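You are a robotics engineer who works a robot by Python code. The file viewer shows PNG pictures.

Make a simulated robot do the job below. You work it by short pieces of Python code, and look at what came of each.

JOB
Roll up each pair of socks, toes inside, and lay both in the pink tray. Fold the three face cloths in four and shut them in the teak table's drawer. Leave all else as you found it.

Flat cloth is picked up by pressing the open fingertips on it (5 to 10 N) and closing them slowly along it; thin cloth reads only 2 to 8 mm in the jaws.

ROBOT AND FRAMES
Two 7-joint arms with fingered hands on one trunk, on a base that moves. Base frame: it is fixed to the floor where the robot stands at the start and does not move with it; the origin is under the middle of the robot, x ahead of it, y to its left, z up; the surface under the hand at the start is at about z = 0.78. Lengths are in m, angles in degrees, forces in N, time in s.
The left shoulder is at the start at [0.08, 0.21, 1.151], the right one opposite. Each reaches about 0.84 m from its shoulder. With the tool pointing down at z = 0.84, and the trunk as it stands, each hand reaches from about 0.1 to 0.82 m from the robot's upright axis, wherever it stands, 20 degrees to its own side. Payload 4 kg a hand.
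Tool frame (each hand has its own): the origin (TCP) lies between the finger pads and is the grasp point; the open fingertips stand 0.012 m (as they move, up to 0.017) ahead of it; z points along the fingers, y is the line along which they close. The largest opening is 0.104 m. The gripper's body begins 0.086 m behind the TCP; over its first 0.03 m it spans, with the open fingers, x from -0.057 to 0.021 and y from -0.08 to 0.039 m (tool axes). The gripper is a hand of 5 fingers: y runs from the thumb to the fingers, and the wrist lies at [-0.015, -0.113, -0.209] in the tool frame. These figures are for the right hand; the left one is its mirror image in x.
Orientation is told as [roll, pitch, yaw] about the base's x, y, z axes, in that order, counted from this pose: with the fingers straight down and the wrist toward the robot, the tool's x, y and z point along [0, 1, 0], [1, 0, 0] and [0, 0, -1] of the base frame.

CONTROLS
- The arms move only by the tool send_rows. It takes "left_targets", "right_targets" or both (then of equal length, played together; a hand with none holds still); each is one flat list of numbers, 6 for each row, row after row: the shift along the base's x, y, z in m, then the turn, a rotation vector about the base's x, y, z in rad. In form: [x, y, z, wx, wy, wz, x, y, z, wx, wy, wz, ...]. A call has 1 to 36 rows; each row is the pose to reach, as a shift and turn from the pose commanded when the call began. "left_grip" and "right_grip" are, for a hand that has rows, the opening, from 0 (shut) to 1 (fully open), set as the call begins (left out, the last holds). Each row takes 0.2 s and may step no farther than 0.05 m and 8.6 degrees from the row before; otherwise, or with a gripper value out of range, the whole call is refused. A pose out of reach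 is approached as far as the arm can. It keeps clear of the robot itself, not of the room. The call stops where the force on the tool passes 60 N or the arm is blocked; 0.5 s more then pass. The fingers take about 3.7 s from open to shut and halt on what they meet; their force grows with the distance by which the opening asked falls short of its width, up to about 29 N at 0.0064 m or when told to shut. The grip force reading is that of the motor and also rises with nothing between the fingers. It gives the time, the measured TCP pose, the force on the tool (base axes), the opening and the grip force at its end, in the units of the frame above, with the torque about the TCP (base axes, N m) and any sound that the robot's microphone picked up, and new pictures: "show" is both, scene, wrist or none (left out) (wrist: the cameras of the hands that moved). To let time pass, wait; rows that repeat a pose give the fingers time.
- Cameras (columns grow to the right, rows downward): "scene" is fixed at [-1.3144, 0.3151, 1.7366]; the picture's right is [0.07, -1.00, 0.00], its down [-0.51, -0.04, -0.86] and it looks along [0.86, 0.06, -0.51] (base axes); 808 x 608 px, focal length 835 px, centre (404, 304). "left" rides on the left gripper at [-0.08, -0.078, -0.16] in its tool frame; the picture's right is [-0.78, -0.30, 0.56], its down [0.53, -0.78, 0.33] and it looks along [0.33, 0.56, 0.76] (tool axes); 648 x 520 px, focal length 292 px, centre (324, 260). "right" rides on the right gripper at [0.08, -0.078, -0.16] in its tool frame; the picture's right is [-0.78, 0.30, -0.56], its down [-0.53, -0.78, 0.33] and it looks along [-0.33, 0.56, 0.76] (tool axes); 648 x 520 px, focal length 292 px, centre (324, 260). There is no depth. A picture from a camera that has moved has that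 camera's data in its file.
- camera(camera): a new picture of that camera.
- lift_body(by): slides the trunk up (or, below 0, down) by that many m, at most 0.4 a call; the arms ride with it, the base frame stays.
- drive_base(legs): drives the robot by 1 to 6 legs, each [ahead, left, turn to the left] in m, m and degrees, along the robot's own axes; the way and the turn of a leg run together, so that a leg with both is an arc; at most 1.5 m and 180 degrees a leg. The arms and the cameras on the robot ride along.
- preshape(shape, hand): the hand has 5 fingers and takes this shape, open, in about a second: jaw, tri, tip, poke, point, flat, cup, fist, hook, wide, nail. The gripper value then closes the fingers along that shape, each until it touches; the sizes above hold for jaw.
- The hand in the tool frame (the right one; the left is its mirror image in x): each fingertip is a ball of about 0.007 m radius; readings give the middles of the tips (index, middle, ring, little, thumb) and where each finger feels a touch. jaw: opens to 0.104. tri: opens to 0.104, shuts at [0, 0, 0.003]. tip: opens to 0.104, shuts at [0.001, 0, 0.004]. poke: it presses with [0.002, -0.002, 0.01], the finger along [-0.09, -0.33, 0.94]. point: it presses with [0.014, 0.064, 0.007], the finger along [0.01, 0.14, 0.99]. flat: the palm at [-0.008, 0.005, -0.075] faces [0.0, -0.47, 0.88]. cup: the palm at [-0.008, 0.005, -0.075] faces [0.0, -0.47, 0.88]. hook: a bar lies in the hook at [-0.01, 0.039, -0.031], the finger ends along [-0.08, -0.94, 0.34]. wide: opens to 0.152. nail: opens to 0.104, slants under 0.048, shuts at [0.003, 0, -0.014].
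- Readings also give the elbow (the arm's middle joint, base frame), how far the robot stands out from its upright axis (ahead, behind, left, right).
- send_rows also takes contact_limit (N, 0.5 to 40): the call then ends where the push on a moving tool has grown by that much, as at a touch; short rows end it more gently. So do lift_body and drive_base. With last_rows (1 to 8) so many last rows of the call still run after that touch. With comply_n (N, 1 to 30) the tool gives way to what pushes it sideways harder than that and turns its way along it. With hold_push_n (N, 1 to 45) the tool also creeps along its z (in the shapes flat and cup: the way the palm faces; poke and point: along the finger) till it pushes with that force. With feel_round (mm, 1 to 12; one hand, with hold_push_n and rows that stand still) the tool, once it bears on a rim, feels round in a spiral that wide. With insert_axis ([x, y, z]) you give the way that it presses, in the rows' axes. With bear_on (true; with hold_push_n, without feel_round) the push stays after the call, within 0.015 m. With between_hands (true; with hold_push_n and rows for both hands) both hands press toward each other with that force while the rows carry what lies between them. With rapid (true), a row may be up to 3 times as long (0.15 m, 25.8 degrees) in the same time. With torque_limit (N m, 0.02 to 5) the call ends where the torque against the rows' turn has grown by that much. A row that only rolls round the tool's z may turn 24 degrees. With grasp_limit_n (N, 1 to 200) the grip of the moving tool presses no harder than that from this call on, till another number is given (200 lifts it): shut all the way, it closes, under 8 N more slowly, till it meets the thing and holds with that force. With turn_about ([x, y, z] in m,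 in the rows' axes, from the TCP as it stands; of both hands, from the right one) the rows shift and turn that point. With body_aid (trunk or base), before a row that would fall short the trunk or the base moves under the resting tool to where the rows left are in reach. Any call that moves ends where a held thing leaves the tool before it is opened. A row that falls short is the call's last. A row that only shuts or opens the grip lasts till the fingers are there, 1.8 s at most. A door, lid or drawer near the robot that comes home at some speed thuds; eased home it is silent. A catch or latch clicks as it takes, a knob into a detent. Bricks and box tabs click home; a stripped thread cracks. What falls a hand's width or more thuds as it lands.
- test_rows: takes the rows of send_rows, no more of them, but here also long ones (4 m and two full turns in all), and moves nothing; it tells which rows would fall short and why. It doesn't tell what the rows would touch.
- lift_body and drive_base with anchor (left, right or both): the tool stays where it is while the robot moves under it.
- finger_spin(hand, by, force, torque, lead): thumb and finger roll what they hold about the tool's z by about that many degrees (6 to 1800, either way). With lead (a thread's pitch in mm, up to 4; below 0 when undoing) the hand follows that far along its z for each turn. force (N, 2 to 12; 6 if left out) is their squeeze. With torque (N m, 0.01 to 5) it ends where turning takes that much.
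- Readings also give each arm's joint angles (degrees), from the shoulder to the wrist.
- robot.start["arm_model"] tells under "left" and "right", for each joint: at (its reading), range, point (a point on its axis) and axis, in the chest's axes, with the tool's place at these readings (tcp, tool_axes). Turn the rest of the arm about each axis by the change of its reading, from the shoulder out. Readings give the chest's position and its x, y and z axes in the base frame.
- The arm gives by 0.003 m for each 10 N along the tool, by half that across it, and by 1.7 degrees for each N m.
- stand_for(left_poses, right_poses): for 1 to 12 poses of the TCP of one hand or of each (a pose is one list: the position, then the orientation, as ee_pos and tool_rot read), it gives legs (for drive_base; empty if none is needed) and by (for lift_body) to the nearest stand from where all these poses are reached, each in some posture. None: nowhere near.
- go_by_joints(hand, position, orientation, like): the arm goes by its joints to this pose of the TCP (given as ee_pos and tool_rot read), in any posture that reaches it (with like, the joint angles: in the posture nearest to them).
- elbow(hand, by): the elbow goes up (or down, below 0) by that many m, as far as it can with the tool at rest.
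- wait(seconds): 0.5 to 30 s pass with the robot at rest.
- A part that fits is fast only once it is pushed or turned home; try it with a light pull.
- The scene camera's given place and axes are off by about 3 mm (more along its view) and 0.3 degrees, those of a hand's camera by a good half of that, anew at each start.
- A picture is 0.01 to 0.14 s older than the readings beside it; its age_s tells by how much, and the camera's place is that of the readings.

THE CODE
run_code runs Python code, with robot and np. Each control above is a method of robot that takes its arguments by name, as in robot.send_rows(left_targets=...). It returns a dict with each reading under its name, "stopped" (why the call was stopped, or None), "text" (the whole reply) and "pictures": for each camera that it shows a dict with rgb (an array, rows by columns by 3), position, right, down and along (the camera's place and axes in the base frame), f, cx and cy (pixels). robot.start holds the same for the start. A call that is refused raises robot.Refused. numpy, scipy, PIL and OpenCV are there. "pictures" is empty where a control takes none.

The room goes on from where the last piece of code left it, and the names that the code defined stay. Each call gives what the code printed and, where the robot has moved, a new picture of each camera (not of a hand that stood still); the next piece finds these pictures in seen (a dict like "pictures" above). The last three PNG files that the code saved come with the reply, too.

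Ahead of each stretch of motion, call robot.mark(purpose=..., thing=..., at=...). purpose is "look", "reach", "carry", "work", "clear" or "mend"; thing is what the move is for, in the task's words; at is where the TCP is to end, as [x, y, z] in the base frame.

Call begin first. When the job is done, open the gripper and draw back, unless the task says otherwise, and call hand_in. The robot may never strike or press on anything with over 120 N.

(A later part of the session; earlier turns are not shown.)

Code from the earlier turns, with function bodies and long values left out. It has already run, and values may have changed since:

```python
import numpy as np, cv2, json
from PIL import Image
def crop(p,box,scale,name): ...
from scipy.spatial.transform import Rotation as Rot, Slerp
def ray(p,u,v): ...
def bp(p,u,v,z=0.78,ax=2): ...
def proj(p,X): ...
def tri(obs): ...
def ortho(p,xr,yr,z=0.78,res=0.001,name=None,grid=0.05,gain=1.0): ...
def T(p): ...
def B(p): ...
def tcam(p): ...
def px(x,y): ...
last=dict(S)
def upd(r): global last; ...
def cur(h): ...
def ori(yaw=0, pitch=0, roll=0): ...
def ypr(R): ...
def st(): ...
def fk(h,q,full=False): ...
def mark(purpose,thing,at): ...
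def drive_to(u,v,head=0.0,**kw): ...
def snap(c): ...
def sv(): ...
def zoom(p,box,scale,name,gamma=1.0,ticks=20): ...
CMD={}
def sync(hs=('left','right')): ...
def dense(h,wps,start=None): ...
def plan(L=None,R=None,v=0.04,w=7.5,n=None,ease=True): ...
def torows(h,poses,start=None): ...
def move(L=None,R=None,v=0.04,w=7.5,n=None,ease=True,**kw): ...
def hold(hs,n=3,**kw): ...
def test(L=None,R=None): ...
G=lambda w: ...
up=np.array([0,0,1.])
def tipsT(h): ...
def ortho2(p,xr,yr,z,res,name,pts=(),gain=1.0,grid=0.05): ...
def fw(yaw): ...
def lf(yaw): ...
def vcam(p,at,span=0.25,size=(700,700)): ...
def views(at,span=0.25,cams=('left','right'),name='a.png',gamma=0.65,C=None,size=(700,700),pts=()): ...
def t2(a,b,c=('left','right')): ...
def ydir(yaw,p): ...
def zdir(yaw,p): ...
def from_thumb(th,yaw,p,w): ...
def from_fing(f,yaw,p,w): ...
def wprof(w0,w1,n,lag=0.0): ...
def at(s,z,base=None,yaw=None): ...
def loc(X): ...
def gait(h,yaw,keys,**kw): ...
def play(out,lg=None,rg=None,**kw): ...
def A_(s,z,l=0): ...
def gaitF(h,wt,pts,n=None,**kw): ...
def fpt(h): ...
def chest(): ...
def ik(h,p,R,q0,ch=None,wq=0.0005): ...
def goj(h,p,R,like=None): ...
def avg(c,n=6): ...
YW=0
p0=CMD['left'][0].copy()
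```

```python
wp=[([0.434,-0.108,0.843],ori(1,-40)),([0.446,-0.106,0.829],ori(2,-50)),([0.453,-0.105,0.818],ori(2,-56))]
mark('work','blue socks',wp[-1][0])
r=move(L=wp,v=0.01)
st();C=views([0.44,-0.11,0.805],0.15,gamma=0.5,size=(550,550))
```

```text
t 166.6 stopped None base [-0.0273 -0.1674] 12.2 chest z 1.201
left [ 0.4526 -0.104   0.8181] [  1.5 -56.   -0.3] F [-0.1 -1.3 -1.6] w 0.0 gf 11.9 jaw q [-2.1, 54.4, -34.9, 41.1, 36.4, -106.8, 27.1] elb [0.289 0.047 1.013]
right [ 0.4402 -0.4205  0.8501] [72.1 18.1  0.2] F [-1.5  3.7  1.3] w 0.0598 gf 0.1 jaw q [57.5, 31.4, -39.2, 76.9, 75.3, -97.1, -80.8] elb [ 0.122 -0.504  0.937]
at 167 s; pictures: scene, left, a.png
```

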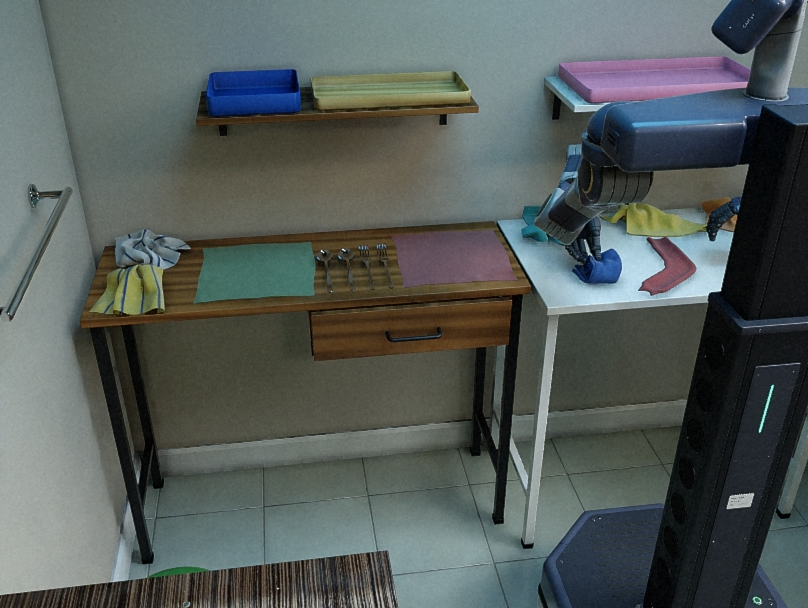

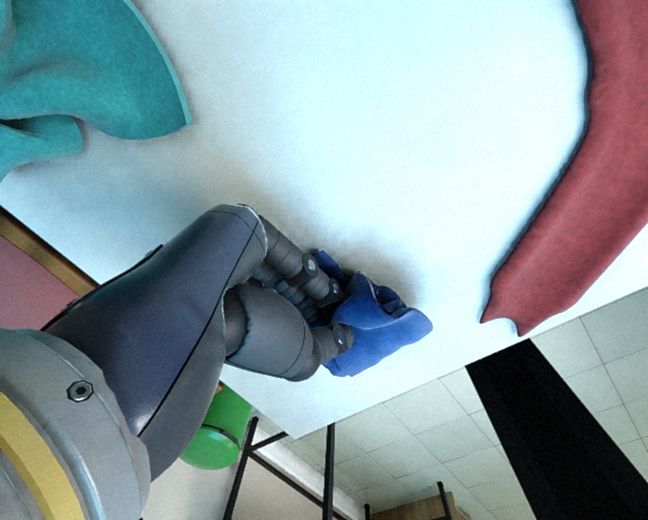

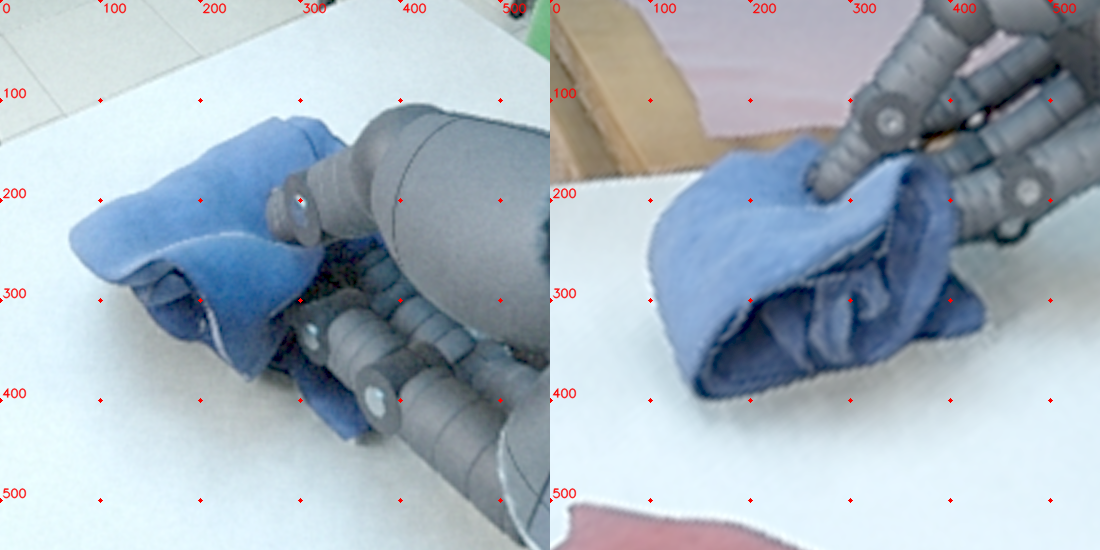

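```python
YW=2
mark('work','blue socks',[0.45,-0.105,0.86])
r=move(L=[([0.456,-0.104,0.810],ori(2,-58))],v=0.008)
b0=fpt('left');print(b0)
r=gaitF('left',0.085,[(A_(0.000,0.804),-55,2),(A_(0.008,0.807),-47,2),(A_(0.020,0.812),-35,2),(A_(0.032,0.824),-20,2),(A_(0.036,0.853),-2,0)],n=16)
st();C=views([0.44,-0.11,0.80],0.15,cams=('left','right','scene'),size=(500,500),gamma=0.5)
ortho2(C['left'],(0.35,0.55),(-0.2,0.0),0.80,0.0005,'b.png',gain=1.3,pts=tipsT('left'));
```

```text
[ 0.4566 -0.104   0.8015]
t 171.9 stopped None base [-0.0273 -0.1674] 12.2 chest z 1.2014
left [ 0.4423 -0.1015  0.8586] [-0.3 -2.2 -0. ] F [ 0.4 -0.4 -2.1] w 0.0844 gf 0.1 jaw q [18.5, 22.1, -53.0, 104.9, -2.5, -89.5, 35.9] elb [0.146 0.091 0.919]
right [ 0.4404 -0.4205  0.85  ] [72.1 18.1  0.2] F [-1.1  3.7  0.9] w 0.0598 gf 0.0 jaw q [57.4, 31.5, -39.2, 76.7, 75.4, -96.9, -80.9] elb [ 0.123 -0.504  0.938]
at 172 s; pictures: scene, left, a.png, b.png
```

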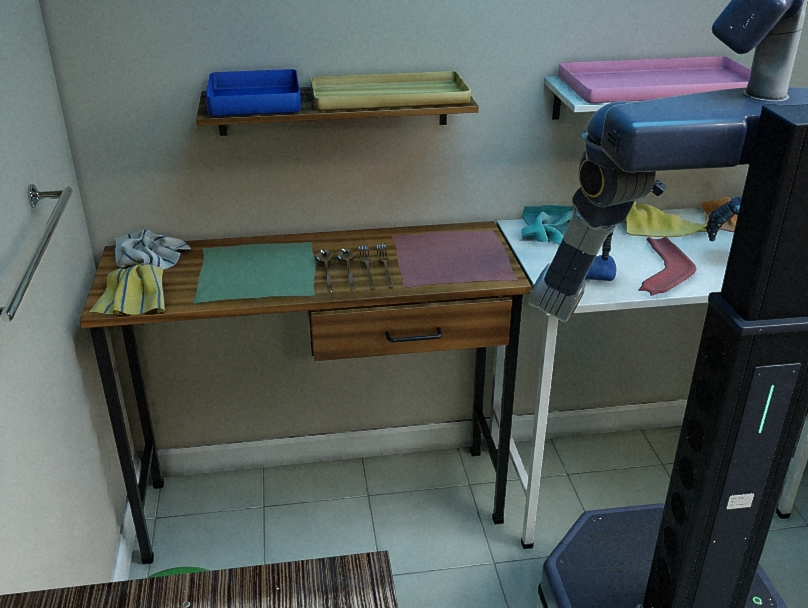

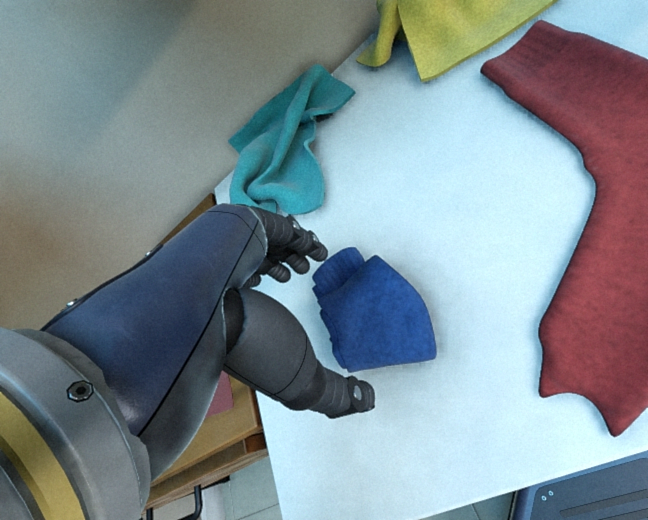

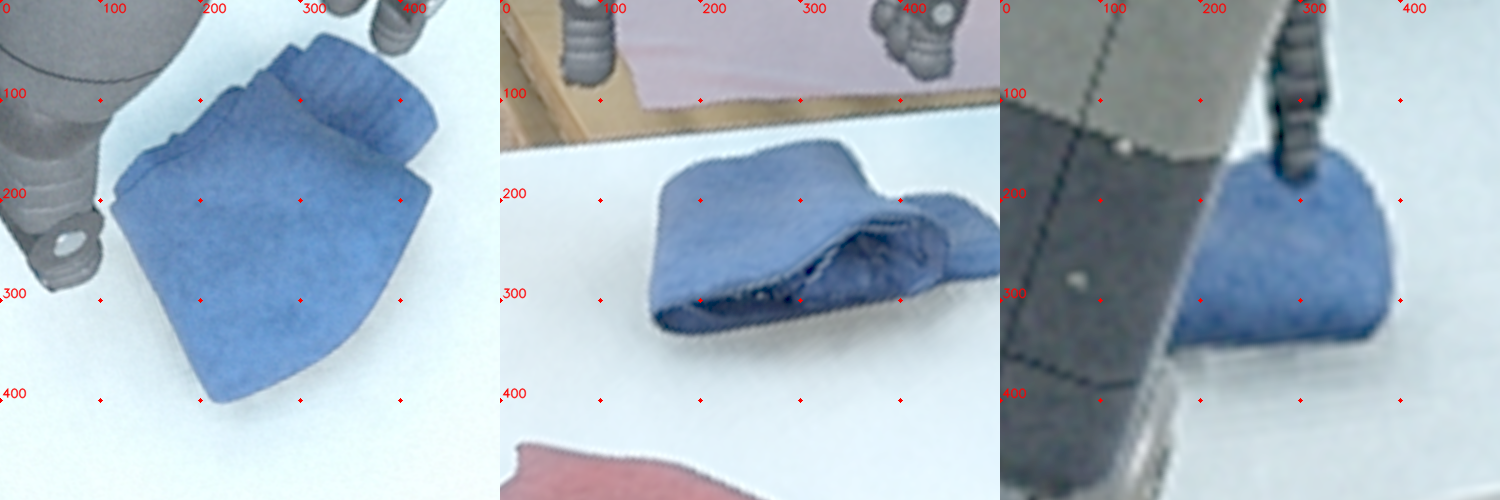

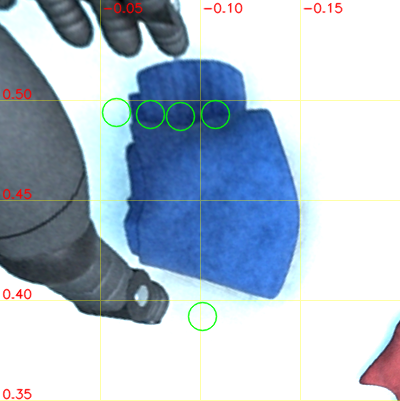

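```python
def oX(head,lean,hand='left'):
    # cross grip: closing line along the roll axis; lean>0 turns the top of the roll forward (along heading)
    base=ori(head-90) if hand=='left' else ori(head+90)
    return Rot.from_rotvec(np.radians(lean)*lf(head)).as_matrix()@base
gp=np.array([0.468,-0.104,0.802])
wp=[([0.445,-0.102,0.862],oX(45,-15)),([0.452,-0.103,0.845],oX(12,-45)),([0.460,-0.104,0.825],oX(0,-60)),(gp,oX(0,-64))]
test(L=wp+[([0.44,-0.104,0.825],oX(0,0)),([0.385,-0.11,0.835],oX(8,35)),([0.385,-0.11,0.83],oX(15,62))])
for p_,R_ in wp: print(p_+R_@np.array([-0.08,-0.078,-0.16]),p_+R_@np.array([0.015,-0.113,-0.209]))
```

```text
every row is in reach
left fingertips at the last pose, as now bent (base frame): [[0.417, -0.072, 0.833], [0.424, -0.068, 0.818], [0.434, -0.063, 0.806], [0.453, -0.053, 0.799], [0.374, 0.02, 0.828]]
[ 0.3059 -0.1308  0.9958] [ 0.3371 -0.0501  1.0678]
[ 0.2698 -0.062   0.9016] [ 0.2943 -0.021   1.0034]
[ 0.2814 -0.026   0.8357] [0.2865 0.009  0.9425]
[ 0.2891 -0.026   0.8002] [0.2867 0.009  0.9071]
at 172 s; pictures: scene
```

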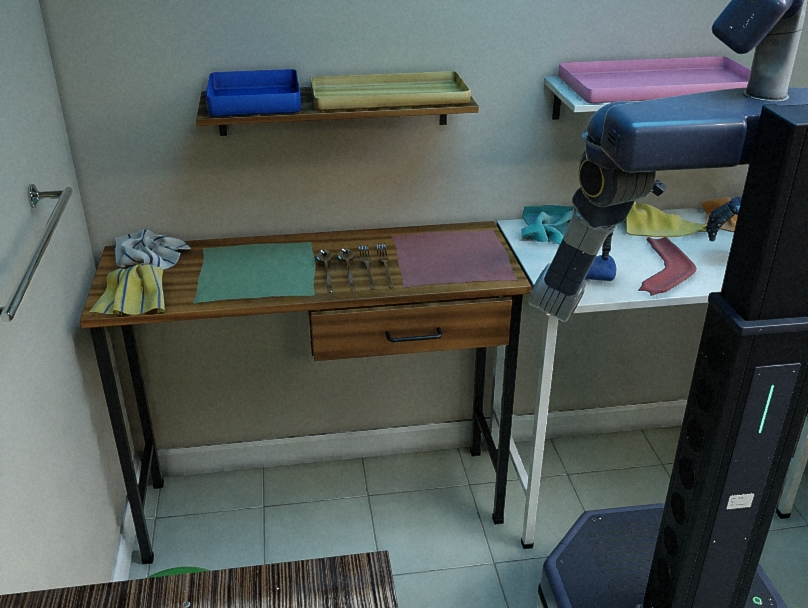

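```python
wp=[([0.445,-0.102,0.862],oX(45,-15)),([0.452,-0.104,0.845],oX(12,-45)),([0.460,-0.105,0.825],oX(0,-59)),(gp,oX(0,-62))]
mark('work','blue socks',gp)
r=move(L=wp,v=0.015,lg=1.0)
r=hold(['left'],10,lg=G(0.046))
st();print(tipsT('left'));C=views([0.46,-0.11,0.80],0.15,size=(550,550),gamma=0.5)
```

```text
t 179.2 stopped None base [-0.0273 -0.1674] 12.2 chest z 1.2012
left [ 0.4673 -0.103   0.8019] [-90.2  -0.1  61.7] F [-1.3 -1.6  1.3] w 0.0304 gf 0.9 jaw q [50.2, -13.8, -46.6, 96.1, 52.6, -47.1, -145.3] elb [-0.011 -0.012  0.913]
right [ 0.4402 -0.4205  0.85  ] [72.1 18.1  0.2] F [-1.4  4.1  0.8] w 0.0598 gf 0.0 jaw q [57.3, 31.5, -39.2, 76.6, 75.4, -96.9, -80.9] elb [ 0.123 -0.504  0.937]
[[ 0.4682 -0.1271  0.7948]
 [ 0.4753 -0.1265  0.8092]
 [ 0.4812 -0.1208  0.825 ]
 [ 0.4768 -0.1237  0.8459]
 [ 0.47   -0.0809  0.8005]]
at 179 s; pictures: scene, left, a.png
```

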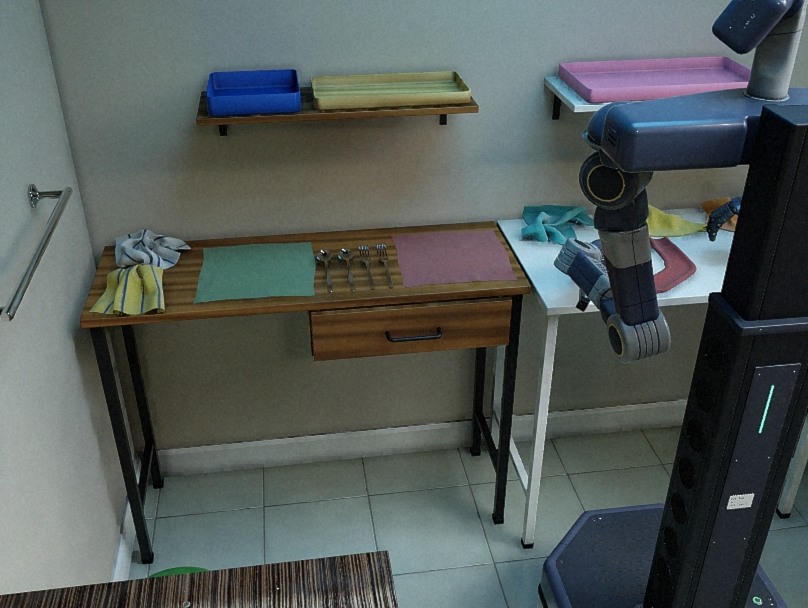

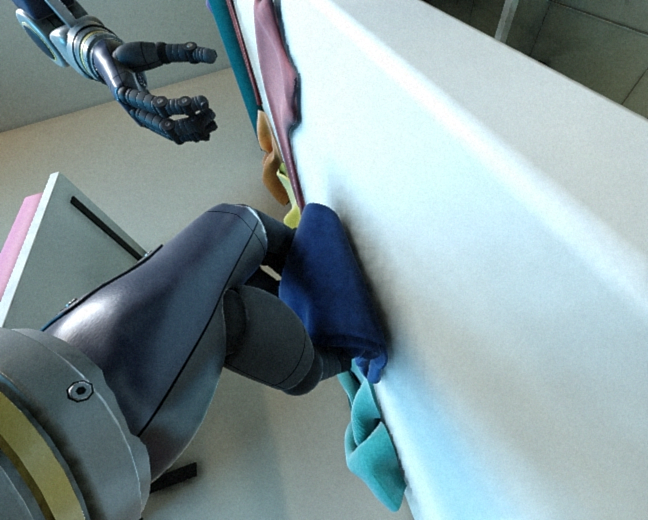

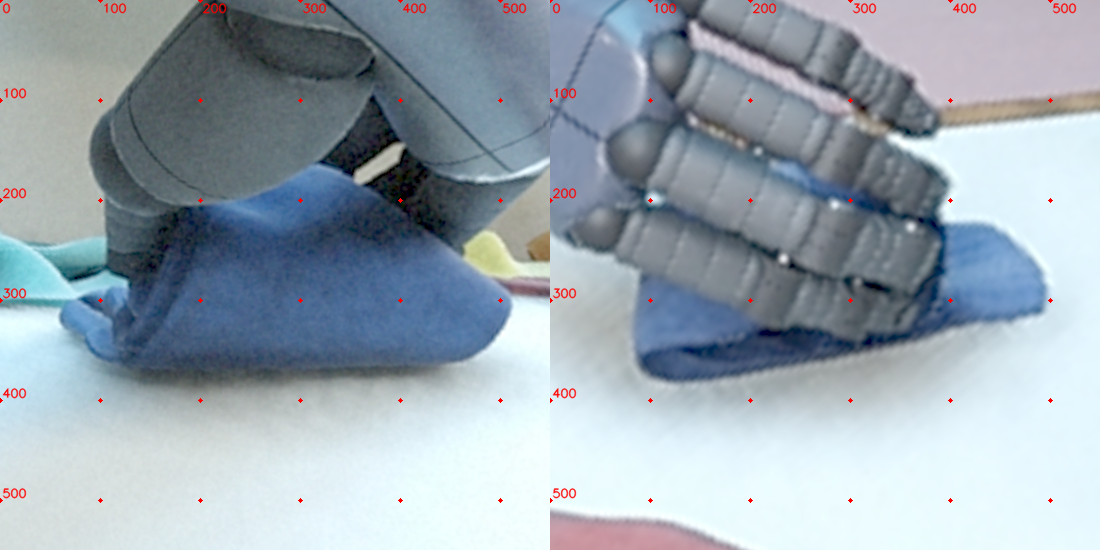

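```python
wp=[([0.462,-0.104,0.814],oX(0,-40)),([0.435,-0.105,0.826],oX(0,0)),([0.402,-0.108,0.829],oX(4,35)),([0.392,-0.108,0.826],oX(8,60))]
mark('work','blue socks',wp[-1][0])
r=move(L=wp,v=0.012)
st();print(tipsT('left'));C=views([0.40,-0.11,0.81],0.17,size=(500,500),gamma=0.5,cams=('left','right','scene'))
```

```text
t 183.8 stopped None base [-0.0273 -0.1674] 12.2 chest z 1.2014
left [ 0.3918 -0.1074  0.8255] [-82.1  -0.1 -60.1] F [ 0.1 -0.9 -1.6] w 0.03 gf 0.9 jaw q [7.2, 51.8, -41.4, 23.1, 88.5, -109.1, -51.9] elb [0.278 0.085 1.004]
right [ 0.4402 -0.4203  0.85  ] [72.1 18.   0.2] F [-1.3  4.1  0.9] w 0.0598 gf 0.0 jaw q [57.5, 31.4, -39.2, 76.9, 75.3, -97.0, -80.9] elb [ 0.122 -0.504  0.937]
[[ 0.3887 -0.1322  0.8283]
 [ 0.3964 -0.1285  0.8137]
 [ 0.4077 -0.1221  0.8019]
 [ 0.4266 -0.1232  0.7941]
 [ 0.3861 -0.0858  0.824 ]]
at 184 s; pictures: scene, left, a.png
```

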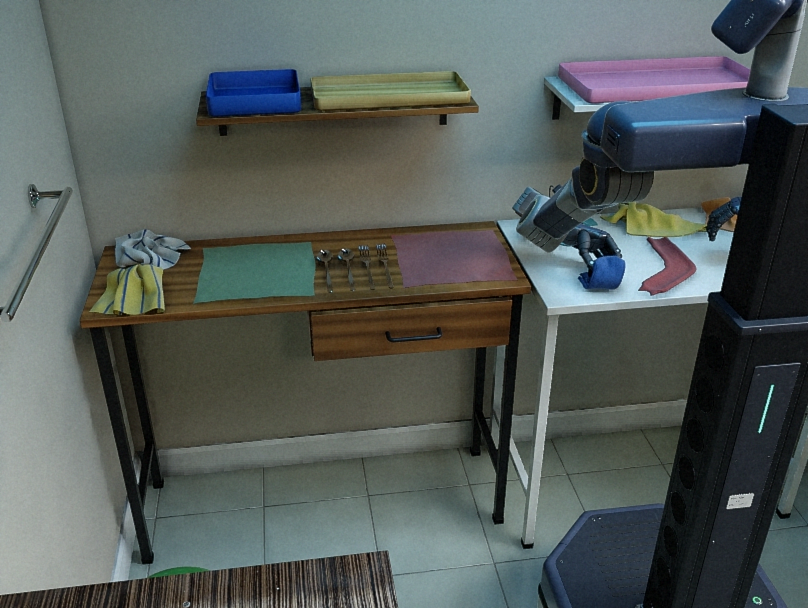

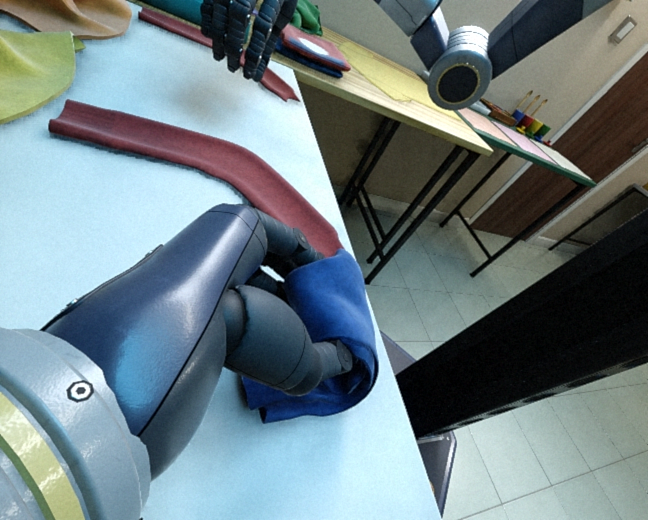

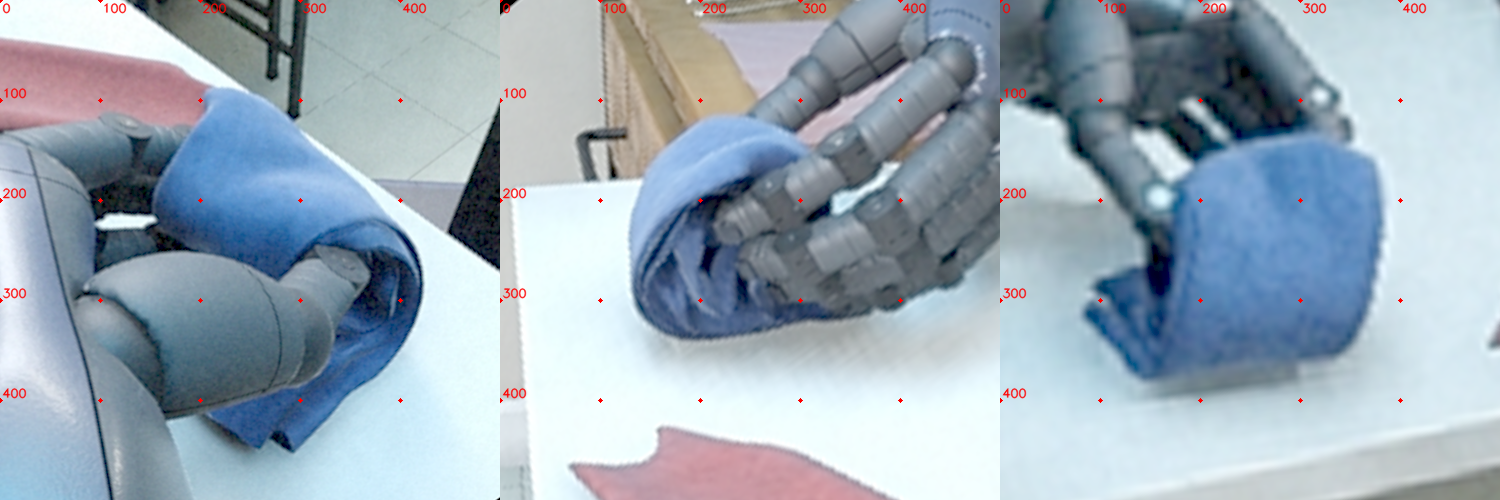

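```python
mark('work','blue socks',[0.405,-0.107,0.82])
r=move(L=[([0.404,-0.106,0.8215],oX(10,62))],v=0.008)
p0=CMD['left'][0].copy()
r=play({'left':[(p0+0.0004*i*up,oX(10,62)) for i in range(12)]},lg=G(0.098))
st();C=views([0.40,-0.11,0.80],0.17,size=(500,500),gamma=0.5,cams=('left','right','scene'))
```

```text
t 189.0 stopped None base [-0.0273 -0.1674] 12.2 chest z 1.2014
left [ 0.4043 -0.1051  0.8258] [-80.3  -0.1 -61.9] F [ 0.   0.1 -3.2] w 0.0958 gf 0.1 jaw q [4.1, 55.9, -40.2, 12.8, 89.2, -109.3, -55.5] elb [0.293 0.074 1.021]
right [ 0.4402 -0.4204  0.85  ] [72.1 18.   0.2] F [-1.2  4.2  1. ] w 0.0598 gf 0.1 jaw q [57.5, 31.4, -39.2, 76.9, 75.3, -97.0, -80.9] elb [ 0.122 -0.504  0.937]
at 189 s; pictures: scene, left, a.png
```

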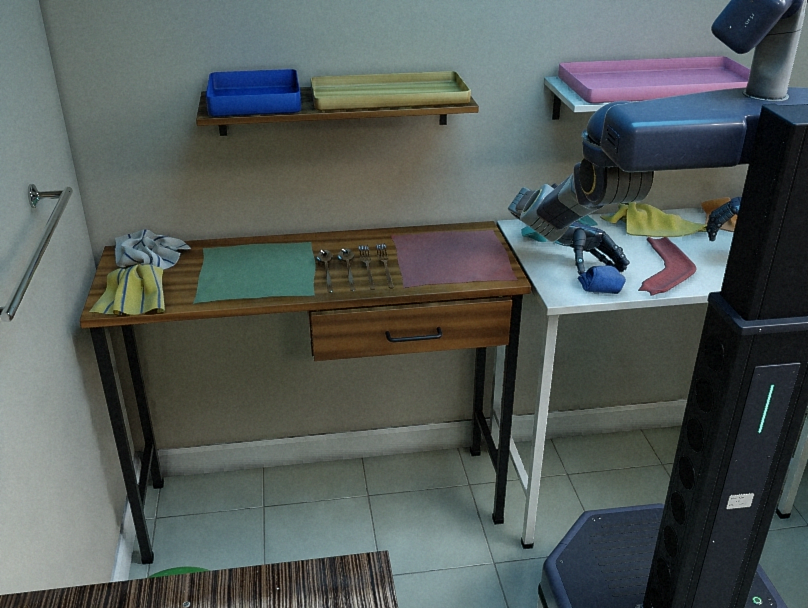

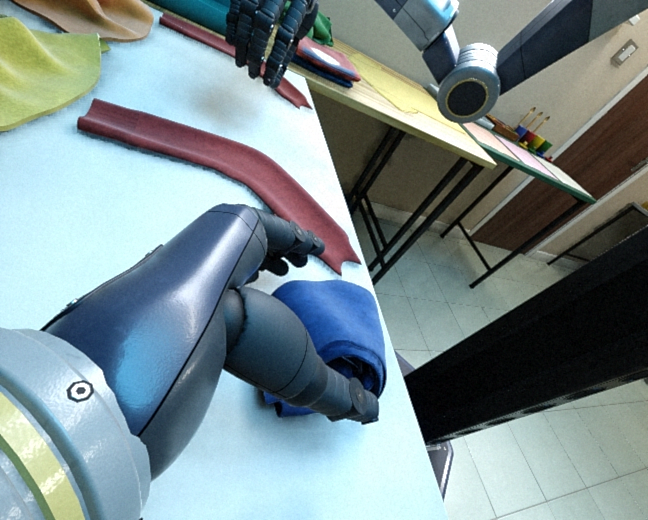

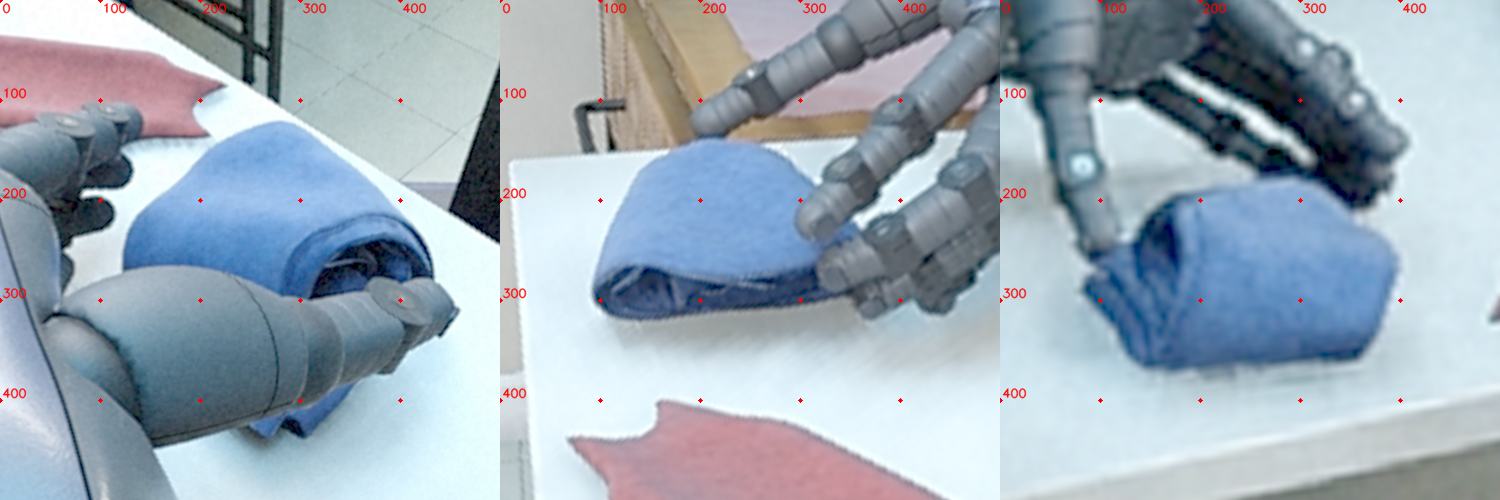

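```python
mark('reach','blue sock roll',[0.40,-0.105,0.845])
r=move(L=[([0.405,-0.104,0.845],oX(8,35)),([0.405,-0.104,0.85],oX(4,-15))],v=0.015,lg=1.0)
st();Ca={c:avg(c,3) for c in ('left','right','scene')}
C=views([0.40,-0.11,0.80],0.14,size=(500,500),gamma=0.45,cams=('left','right','scene'),C=Ca)
ortho2(C['left'],(0.32,0.52),(-0.2,0.0),0.80,0.0005,'b.png',gain=1.4,pts=tipsT('left'));
```

```text
t 192.7 stopped None base [-0.0273 -0.1674] 12.2 chest z 1.2013
left [ 0.4045 -0.104   0.8499] [-85.9  -0.   14.9] F [ 0.3 -0.7 -1.2] w 0.0974 gf 0.1 jaw q [42.9, 21.2, -60.9, 104.5, 45.8, -83.2, -62.3] elb [0.115 0.124 0.918]
right [ 0.4402 -0.4203  0.8501] [72.1 18.   0.2] F [-1.2  4.3  1. ] w 0.0598 gf 0.0 jaw q [57.4, 31.5, -39.2, 76.7, 75.3, -97.0, -80.9] elb [ 0.123 -0.504  0.937]
at 199 s; pictures: scene, left, a.png, b.png
```

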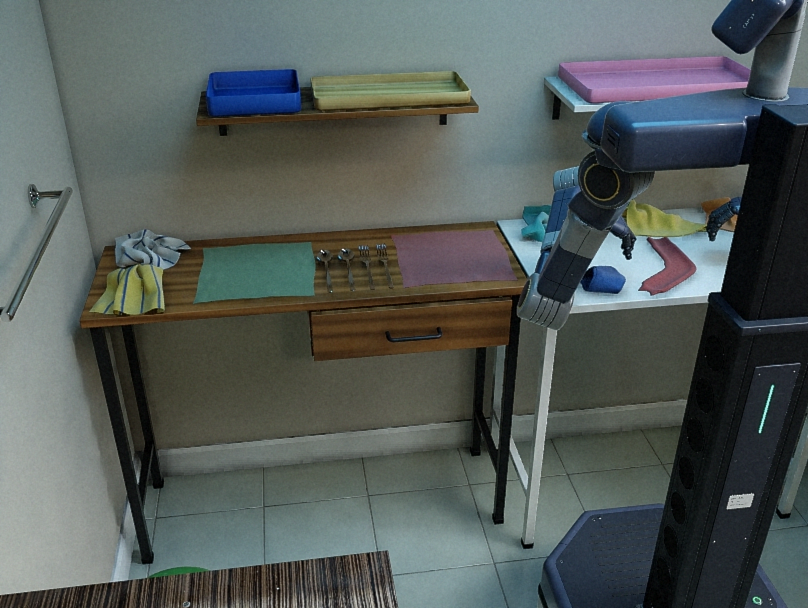

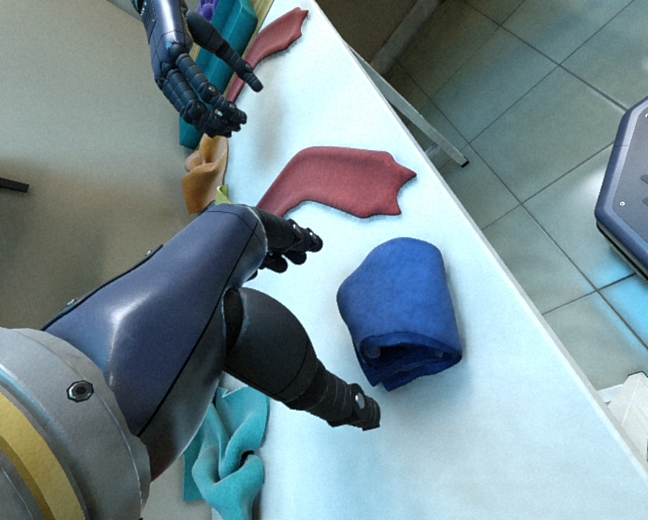

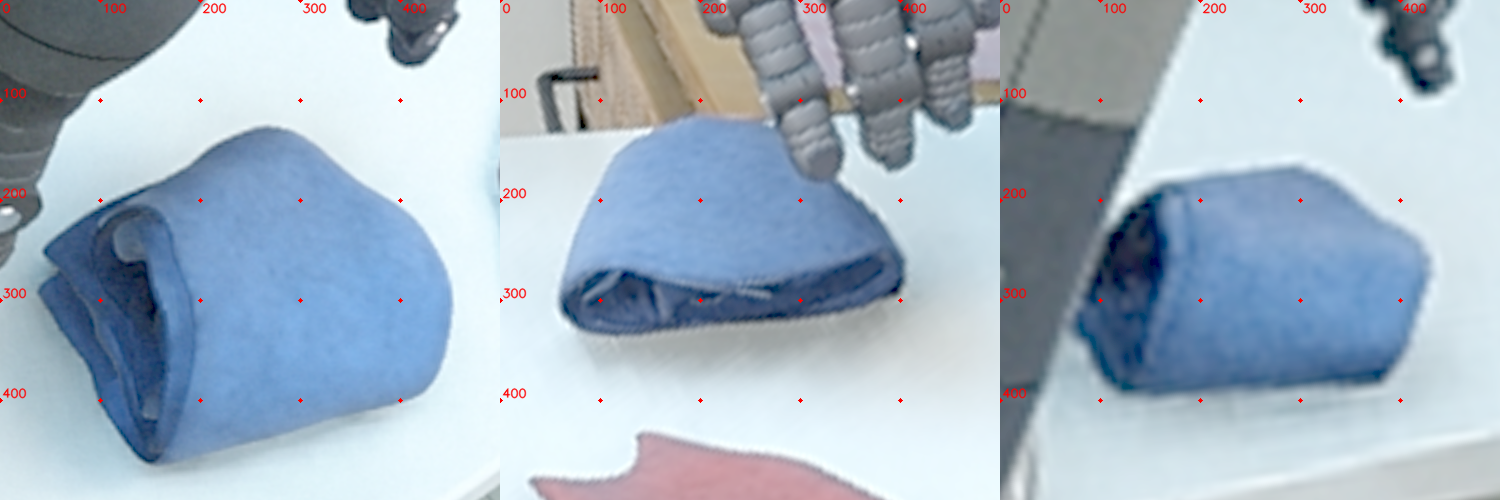

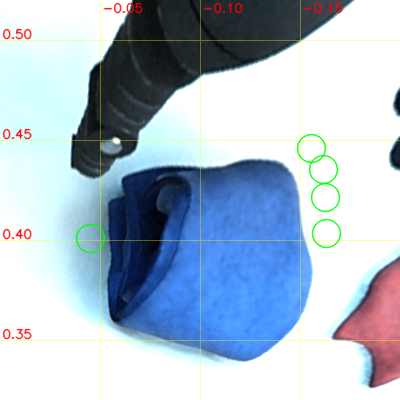

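```python
Ca={c:avg(c,10) for c in ('left','right')}
def enh(p,at,span,size=(650,650),lo=0,hi=110):
    q=dict(p);q['rgb']=p['rgb'];v=vcam(q,at,span,size);g=v['rgb'].astype(float)[...,2]
    g=np.clip((g-lo)/(hi-lo),0,1)**0.6*255
    return np.repeat(g.astype(np.uint8)[...,None],3,2),v
a,_=enh(Ca['left'],[0.395,-0.075,0.80],0.09,hi=130);b,_=enh(Ca['right'],[0.39,-0.14,0.795],0.11,hi=130)
Image.fromarray(np.hstack([a,b])).save('a.png')
```

```text
at 212 s; pictures: a.png
```

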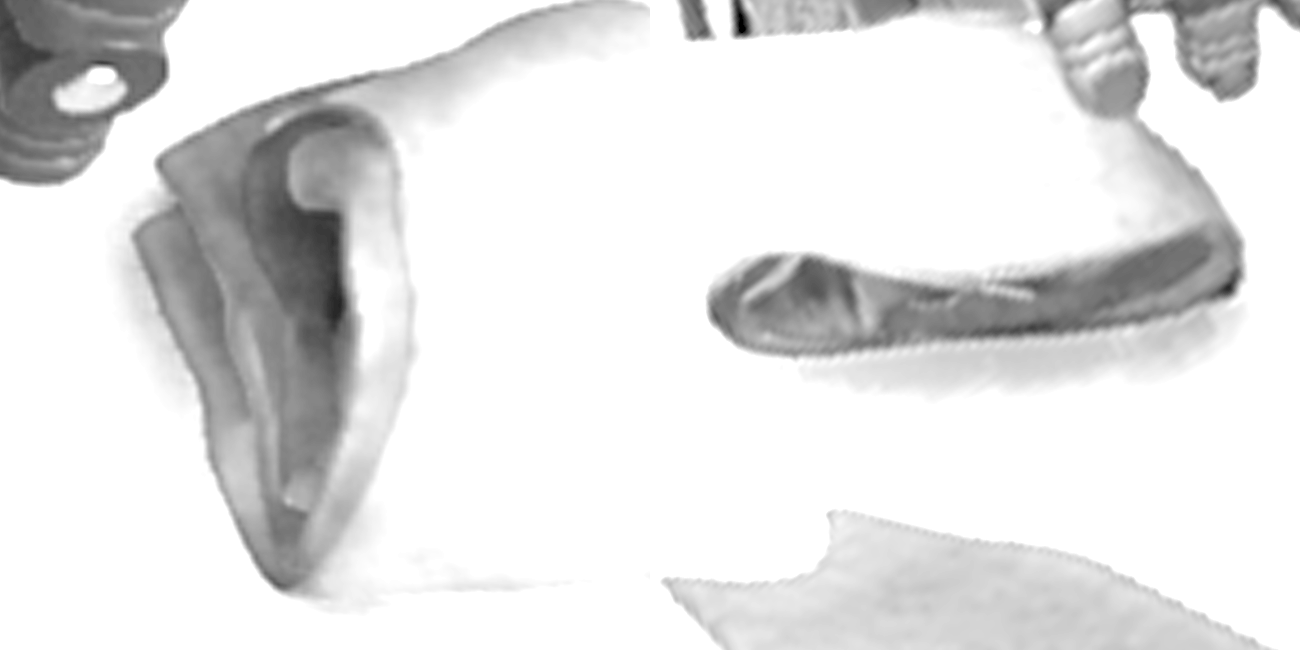

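```python
gp=np.array([0.414,-0.114,0.803])
mark('work','blue socks',gp)
r=move(L=[([0.405,-0.110,0.835],oX(0,-48)),([0.408,-0.113,0.818],oX(0,-60)),(gp,oX(0,-63))],v=0.012,lg=1.0)
r=hold(['left'],11,lg=G(0.04))
print(tipsT('left'),last['left_width'])
wp=[([0.412,-0.114,0.816],oX(0,-40)),([0.402,-0.112,0.828],oX(0,0)),([0.392,-0.110,0.829],oX(4,35)),([0.398,-0.108,0.8225],oX(8,62))]
wr=[([0.42,-0.39,0.87],ori(62,18)),([0.39,-0.34,0.885],ori(50,18)),([0.36,-0.29,0.895],ori(40,18)),([0.35,-0.25,0.895],ori(32,18))]
test(L=wp,R=wr)
mark('work','blue socks',wp[-1][0])
r=move(L=wp,R=wr,v=0.03,rg=G(0.004))
st();print(tipsT('left'));C=views([0.39,-0.11,0.815],0.15,size=(500,500),gamma=0.45,cams=('left','right','scene'))
```

```text
[[ 0.4153 -0.1318  0.7953]
 [ 0.4213 -0.1343  0.8108]
 [ 0.4266 -0.1284  0.8261]
 [ 0.4229 -0.131   0.8467]
 [ 0.4168 -0.0917  0.8012]] 0.0286
every row is in reach
left fingertips at the last pose, as now bent (base frame): [[0.412, -0.039, 0.826], [0.421, -0.038, 0.811], [0.429, -0.029, 0.799], [0.446, -0.025, 0.79], [0.401, 0.0, 0.821]]
right fingertips at the last pose, as now bent (base frame): [[0.417, -0.139, 0.902], [0.429, -0.151, 0.902], [0.44, -0.162, 0.906], [0.449, -0.175, 0.919], [0.37, -0.193, 0.88]]
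t 226.2 stopped None base [-0.0273 -0.1674] 12.2 chest z 1.201
left [ 0.3981 -0.1065  0.8218] [-81.9  -0.  -62.2] F [ 1.8 -0.5 -0.6] w 0.0286 gf 0.4 jaw q [-1.2, 55.1, -1.3, 10.5, 51.5, -113.0, -58.6] elb [0.289 0.04  1.013]
right [ 0.35   -0.2495  0.8952] [32.  17.8  0. ] F [-0.3  3.4  1.2] w 0.0044 gf 0.0 jaw q [37.6, -23.3, -35.8, 131.4, 21.0, -68.8, -41.3] elb [-0.058 -0.304  0.932]
[[ 0.3941 -0.1256  0.8247]
 [ 0.4036 -0.1268  0.8109]
 [ 0.4121 -0.1196  0.7978]
 [ 0.4313 -0.1195  0.789 ]
 [ 0.3921 -0.0836  0.8212]]
at 226 s; pictures: scene, right, left, a.png
```

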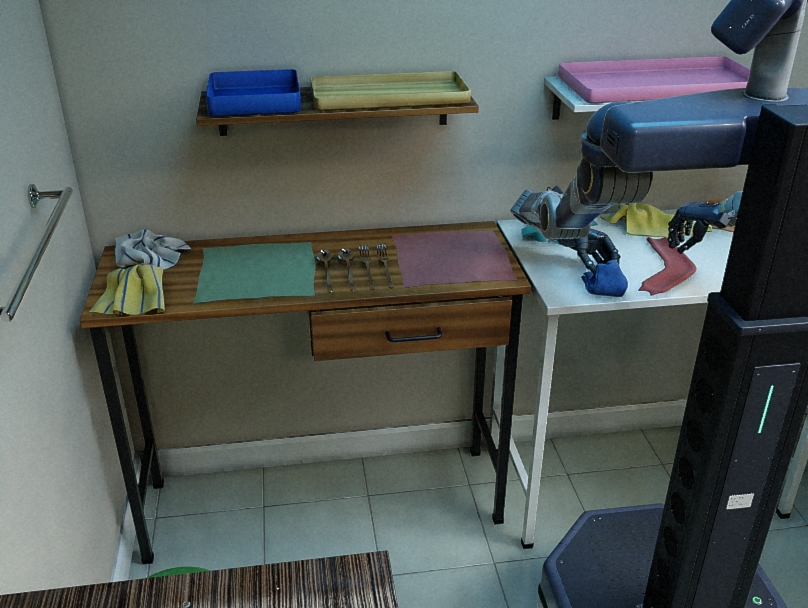

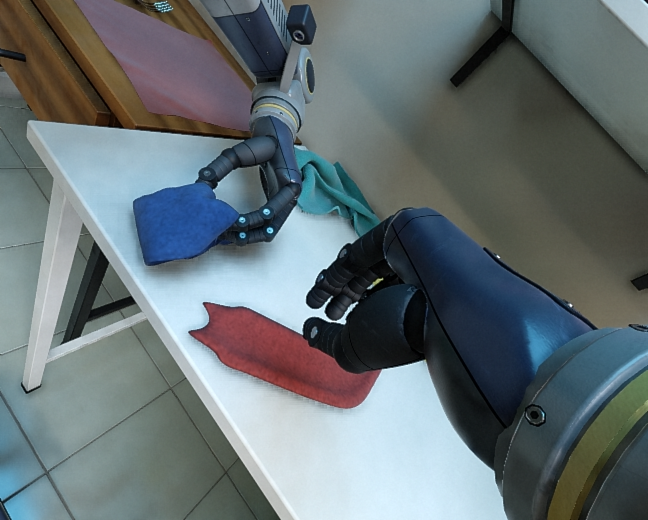

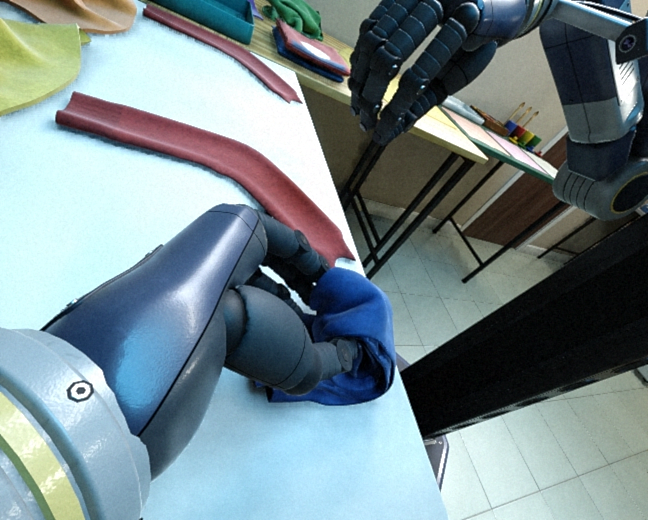

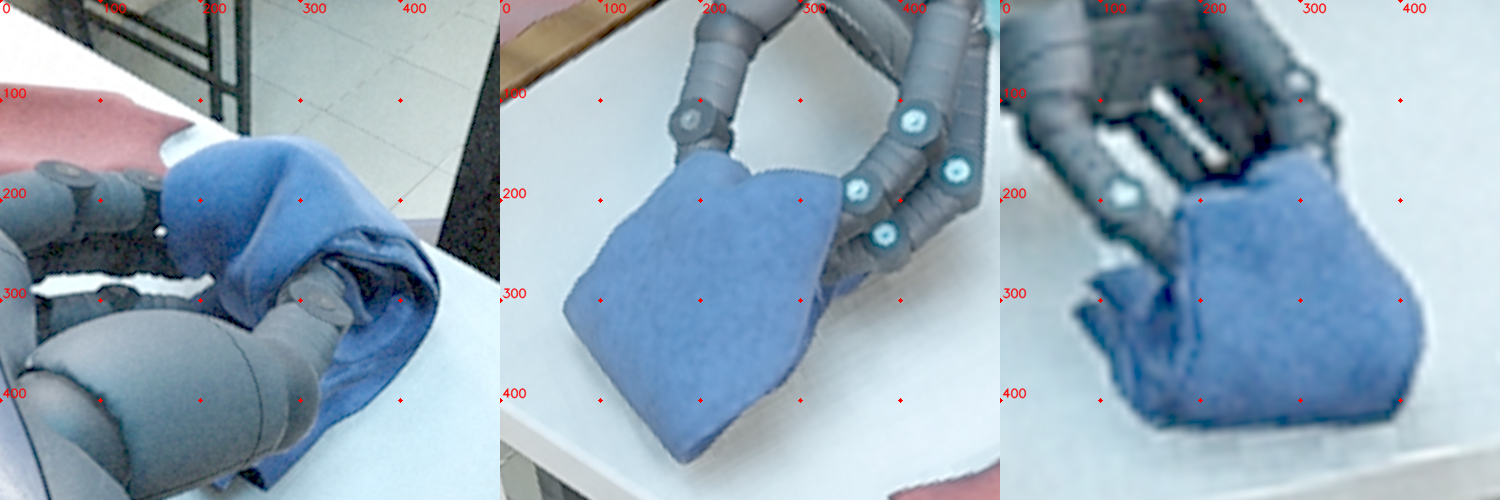

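```python
oP=ori(15,15)
mark('work','blue socks',[0.385,-0.104,0.845])
r=move(R=[([0.362,-0.16,0.885],ori(22,16)),([0.376,-0.106,0.868],oP),([0.380,-0.104,0.843],oP)],v=0.02)
pL=CMD['left'][0].copy();pR=CMD['right'][0].copy()
outL=[(pL+0.0002*i*up,oX(8,62)) for i in range(12)]
outR=[(pR+np.array([0.004,0,-0.012])*min(1,max(0,(i-3)/8)),oP) for i in range(12)]
r=play({'left':outL,'right':outR},lg=1.0)
st();print(tipsT('right'));C=views([0.39,-0.11,0.81],0.15,size=(500,500),gamma=0.45,cams=('left','right','scene'))
```

```text
t 233.6 stopped None base [-0.0273 -0.1674] 12.2 chest z 1.2011
left [ 0.3973 -0.1075  0.8243] [-82.   -0.  -62.2] F [ 0.5 -0.  -1.1] w 0.1012 gf 0.0 jaw q [-1.4, 54.1, -1.0, 13.0, 51.7, -113.7, -57.3] elb [0.286 0.038 1.009]
right [ 0.3841 -0.1035  0.8312] [15.1 14.9 -0.4] F [-2.4  2.   1.6] w 0.0044 gf 0.0 jaw q [54.1, -23.4, -87.8, 103.7, -37.9, -51.3, 16.9] elb [-0.031 -0.291  0.926]
[[ 0.3915 -0.0953  0.8298]
 [ 0.3964 -0.1116  0.8298]
 [ 0.4009 -0.127   0.8339]
 [ 0.4024 -0.1427  0.8455]
 [ 0.3753 -0.1064  0.8263]]
at 235 s; pictures: scene, right, left, a.png
```

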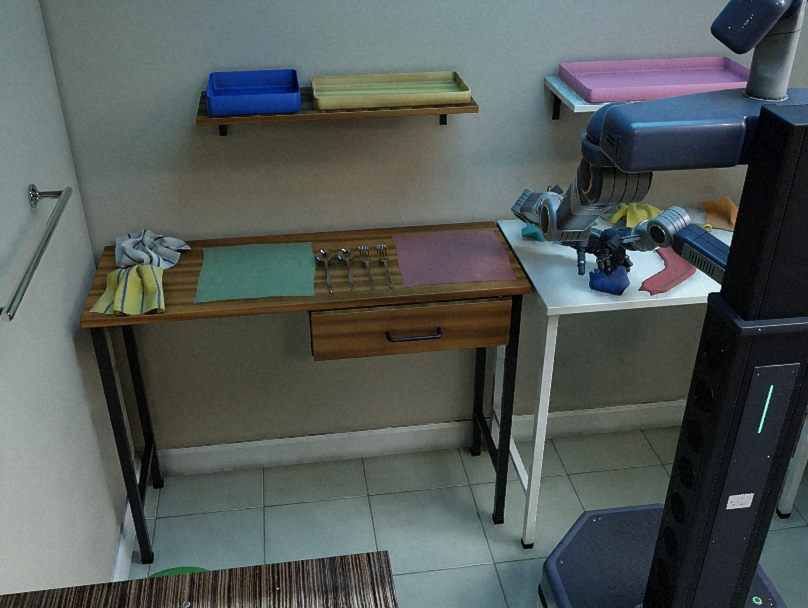

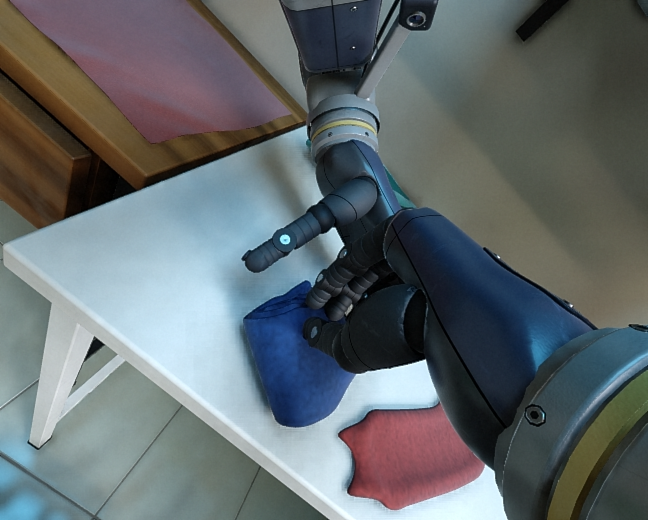

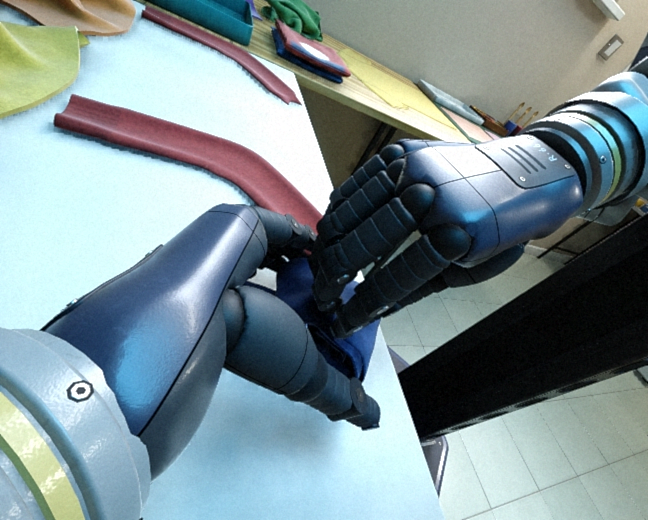

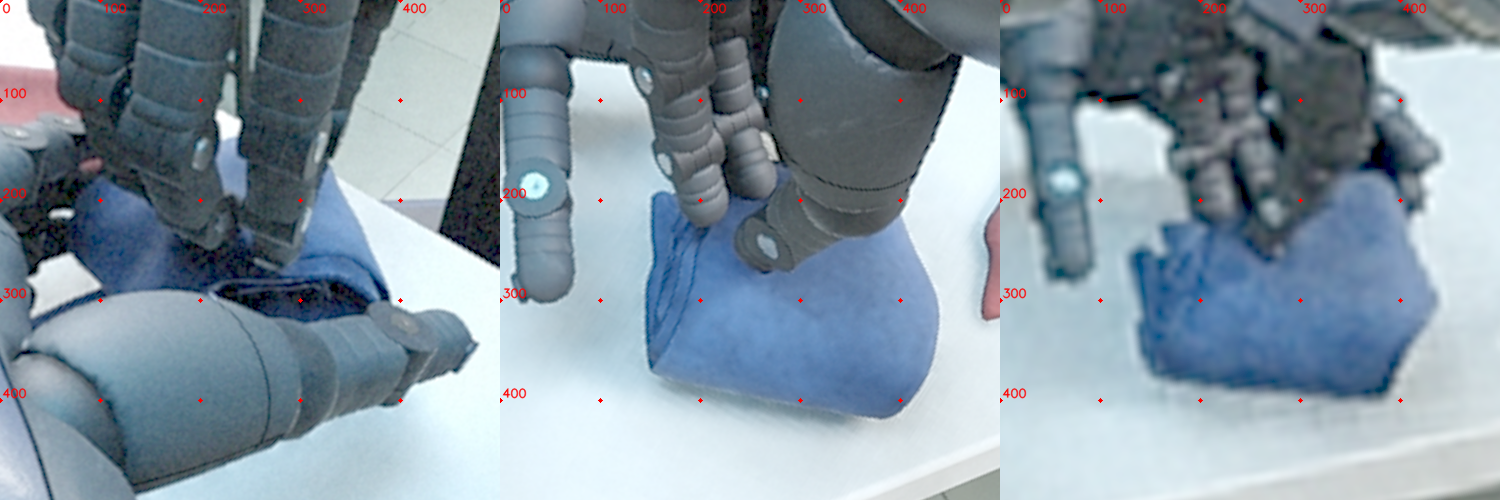

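```python
mark('work','blue socks',[0.398,-0.106,0.803])
r=move(R=[([0.392,-0.105,0.816],ori(12,10)),([0.398,-0.106,0.802],ori(10,5))],v=0.006,contact_limit=8)
st();C=views([0.39,-0.11,0.80],0.15,size=(450,450),gamma=0.45,cams=('left','right','scene'),name='b.png')
p=CMD['right'][0].copy()
mark('clear','blue socks',[0.38,-0.30,0.87])
r=move(R=[(p+[-0.004,0,0.04],ori(12,10)),([0.355,-0.17,0.885],ori(28,16)),([0.37,-0.31,0.87],ori(58,20))],v=0.025,rg=G(0.06))
C=views([0.39,-0.11,0.80],0.15,size=(450,450),gamma=0.45,cams=('left','right','scene'))
```

```text
> left_touch: [[-0.0108, 0.0444, -0.0276], -, -, -, -] | right_touch: [-, -, -, [-0.0535, 0.0229, -0.0314], -] | stopped in row 8 (right hand): the force on the tool changed by as much as was asked (hand on the other arm); the commanded pose now lies on the row's line, as far along as the tool got
t 236.8 stopped stopped in row 8 (right hand): the force on the tool changed by as much as was asked (hand on the other arm); the commanded pose now lies on the row's line, as far along as the tool got base [-0.0273 -0.1675] 12.2 chest z 1.2011
left [ 0.3993 -0.1096  0.8229] [-81.4  -0.9 -62.5] F [ 4.4 -4.3 -2.9] w 0.101 gf 0.0 jaw q [-1.6, 54.9, -1.1, 11.3, 51.6, -112.7, -57.0] elb [0.289 0.038 1.012]
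right [ 0.3953 -0.1024  0.8093] [10.4  6.5 -0.7] F [-3.7  3.7  2.4] w 0.0044 gf 0.1 jaw q [70.2, -31.1, -96.1, 96.5, -41.3, -56.2, 13.5] elb [-0.016 -0.239  0.943]
at 240 s; pictures: scene, right, b.png, a.png
```

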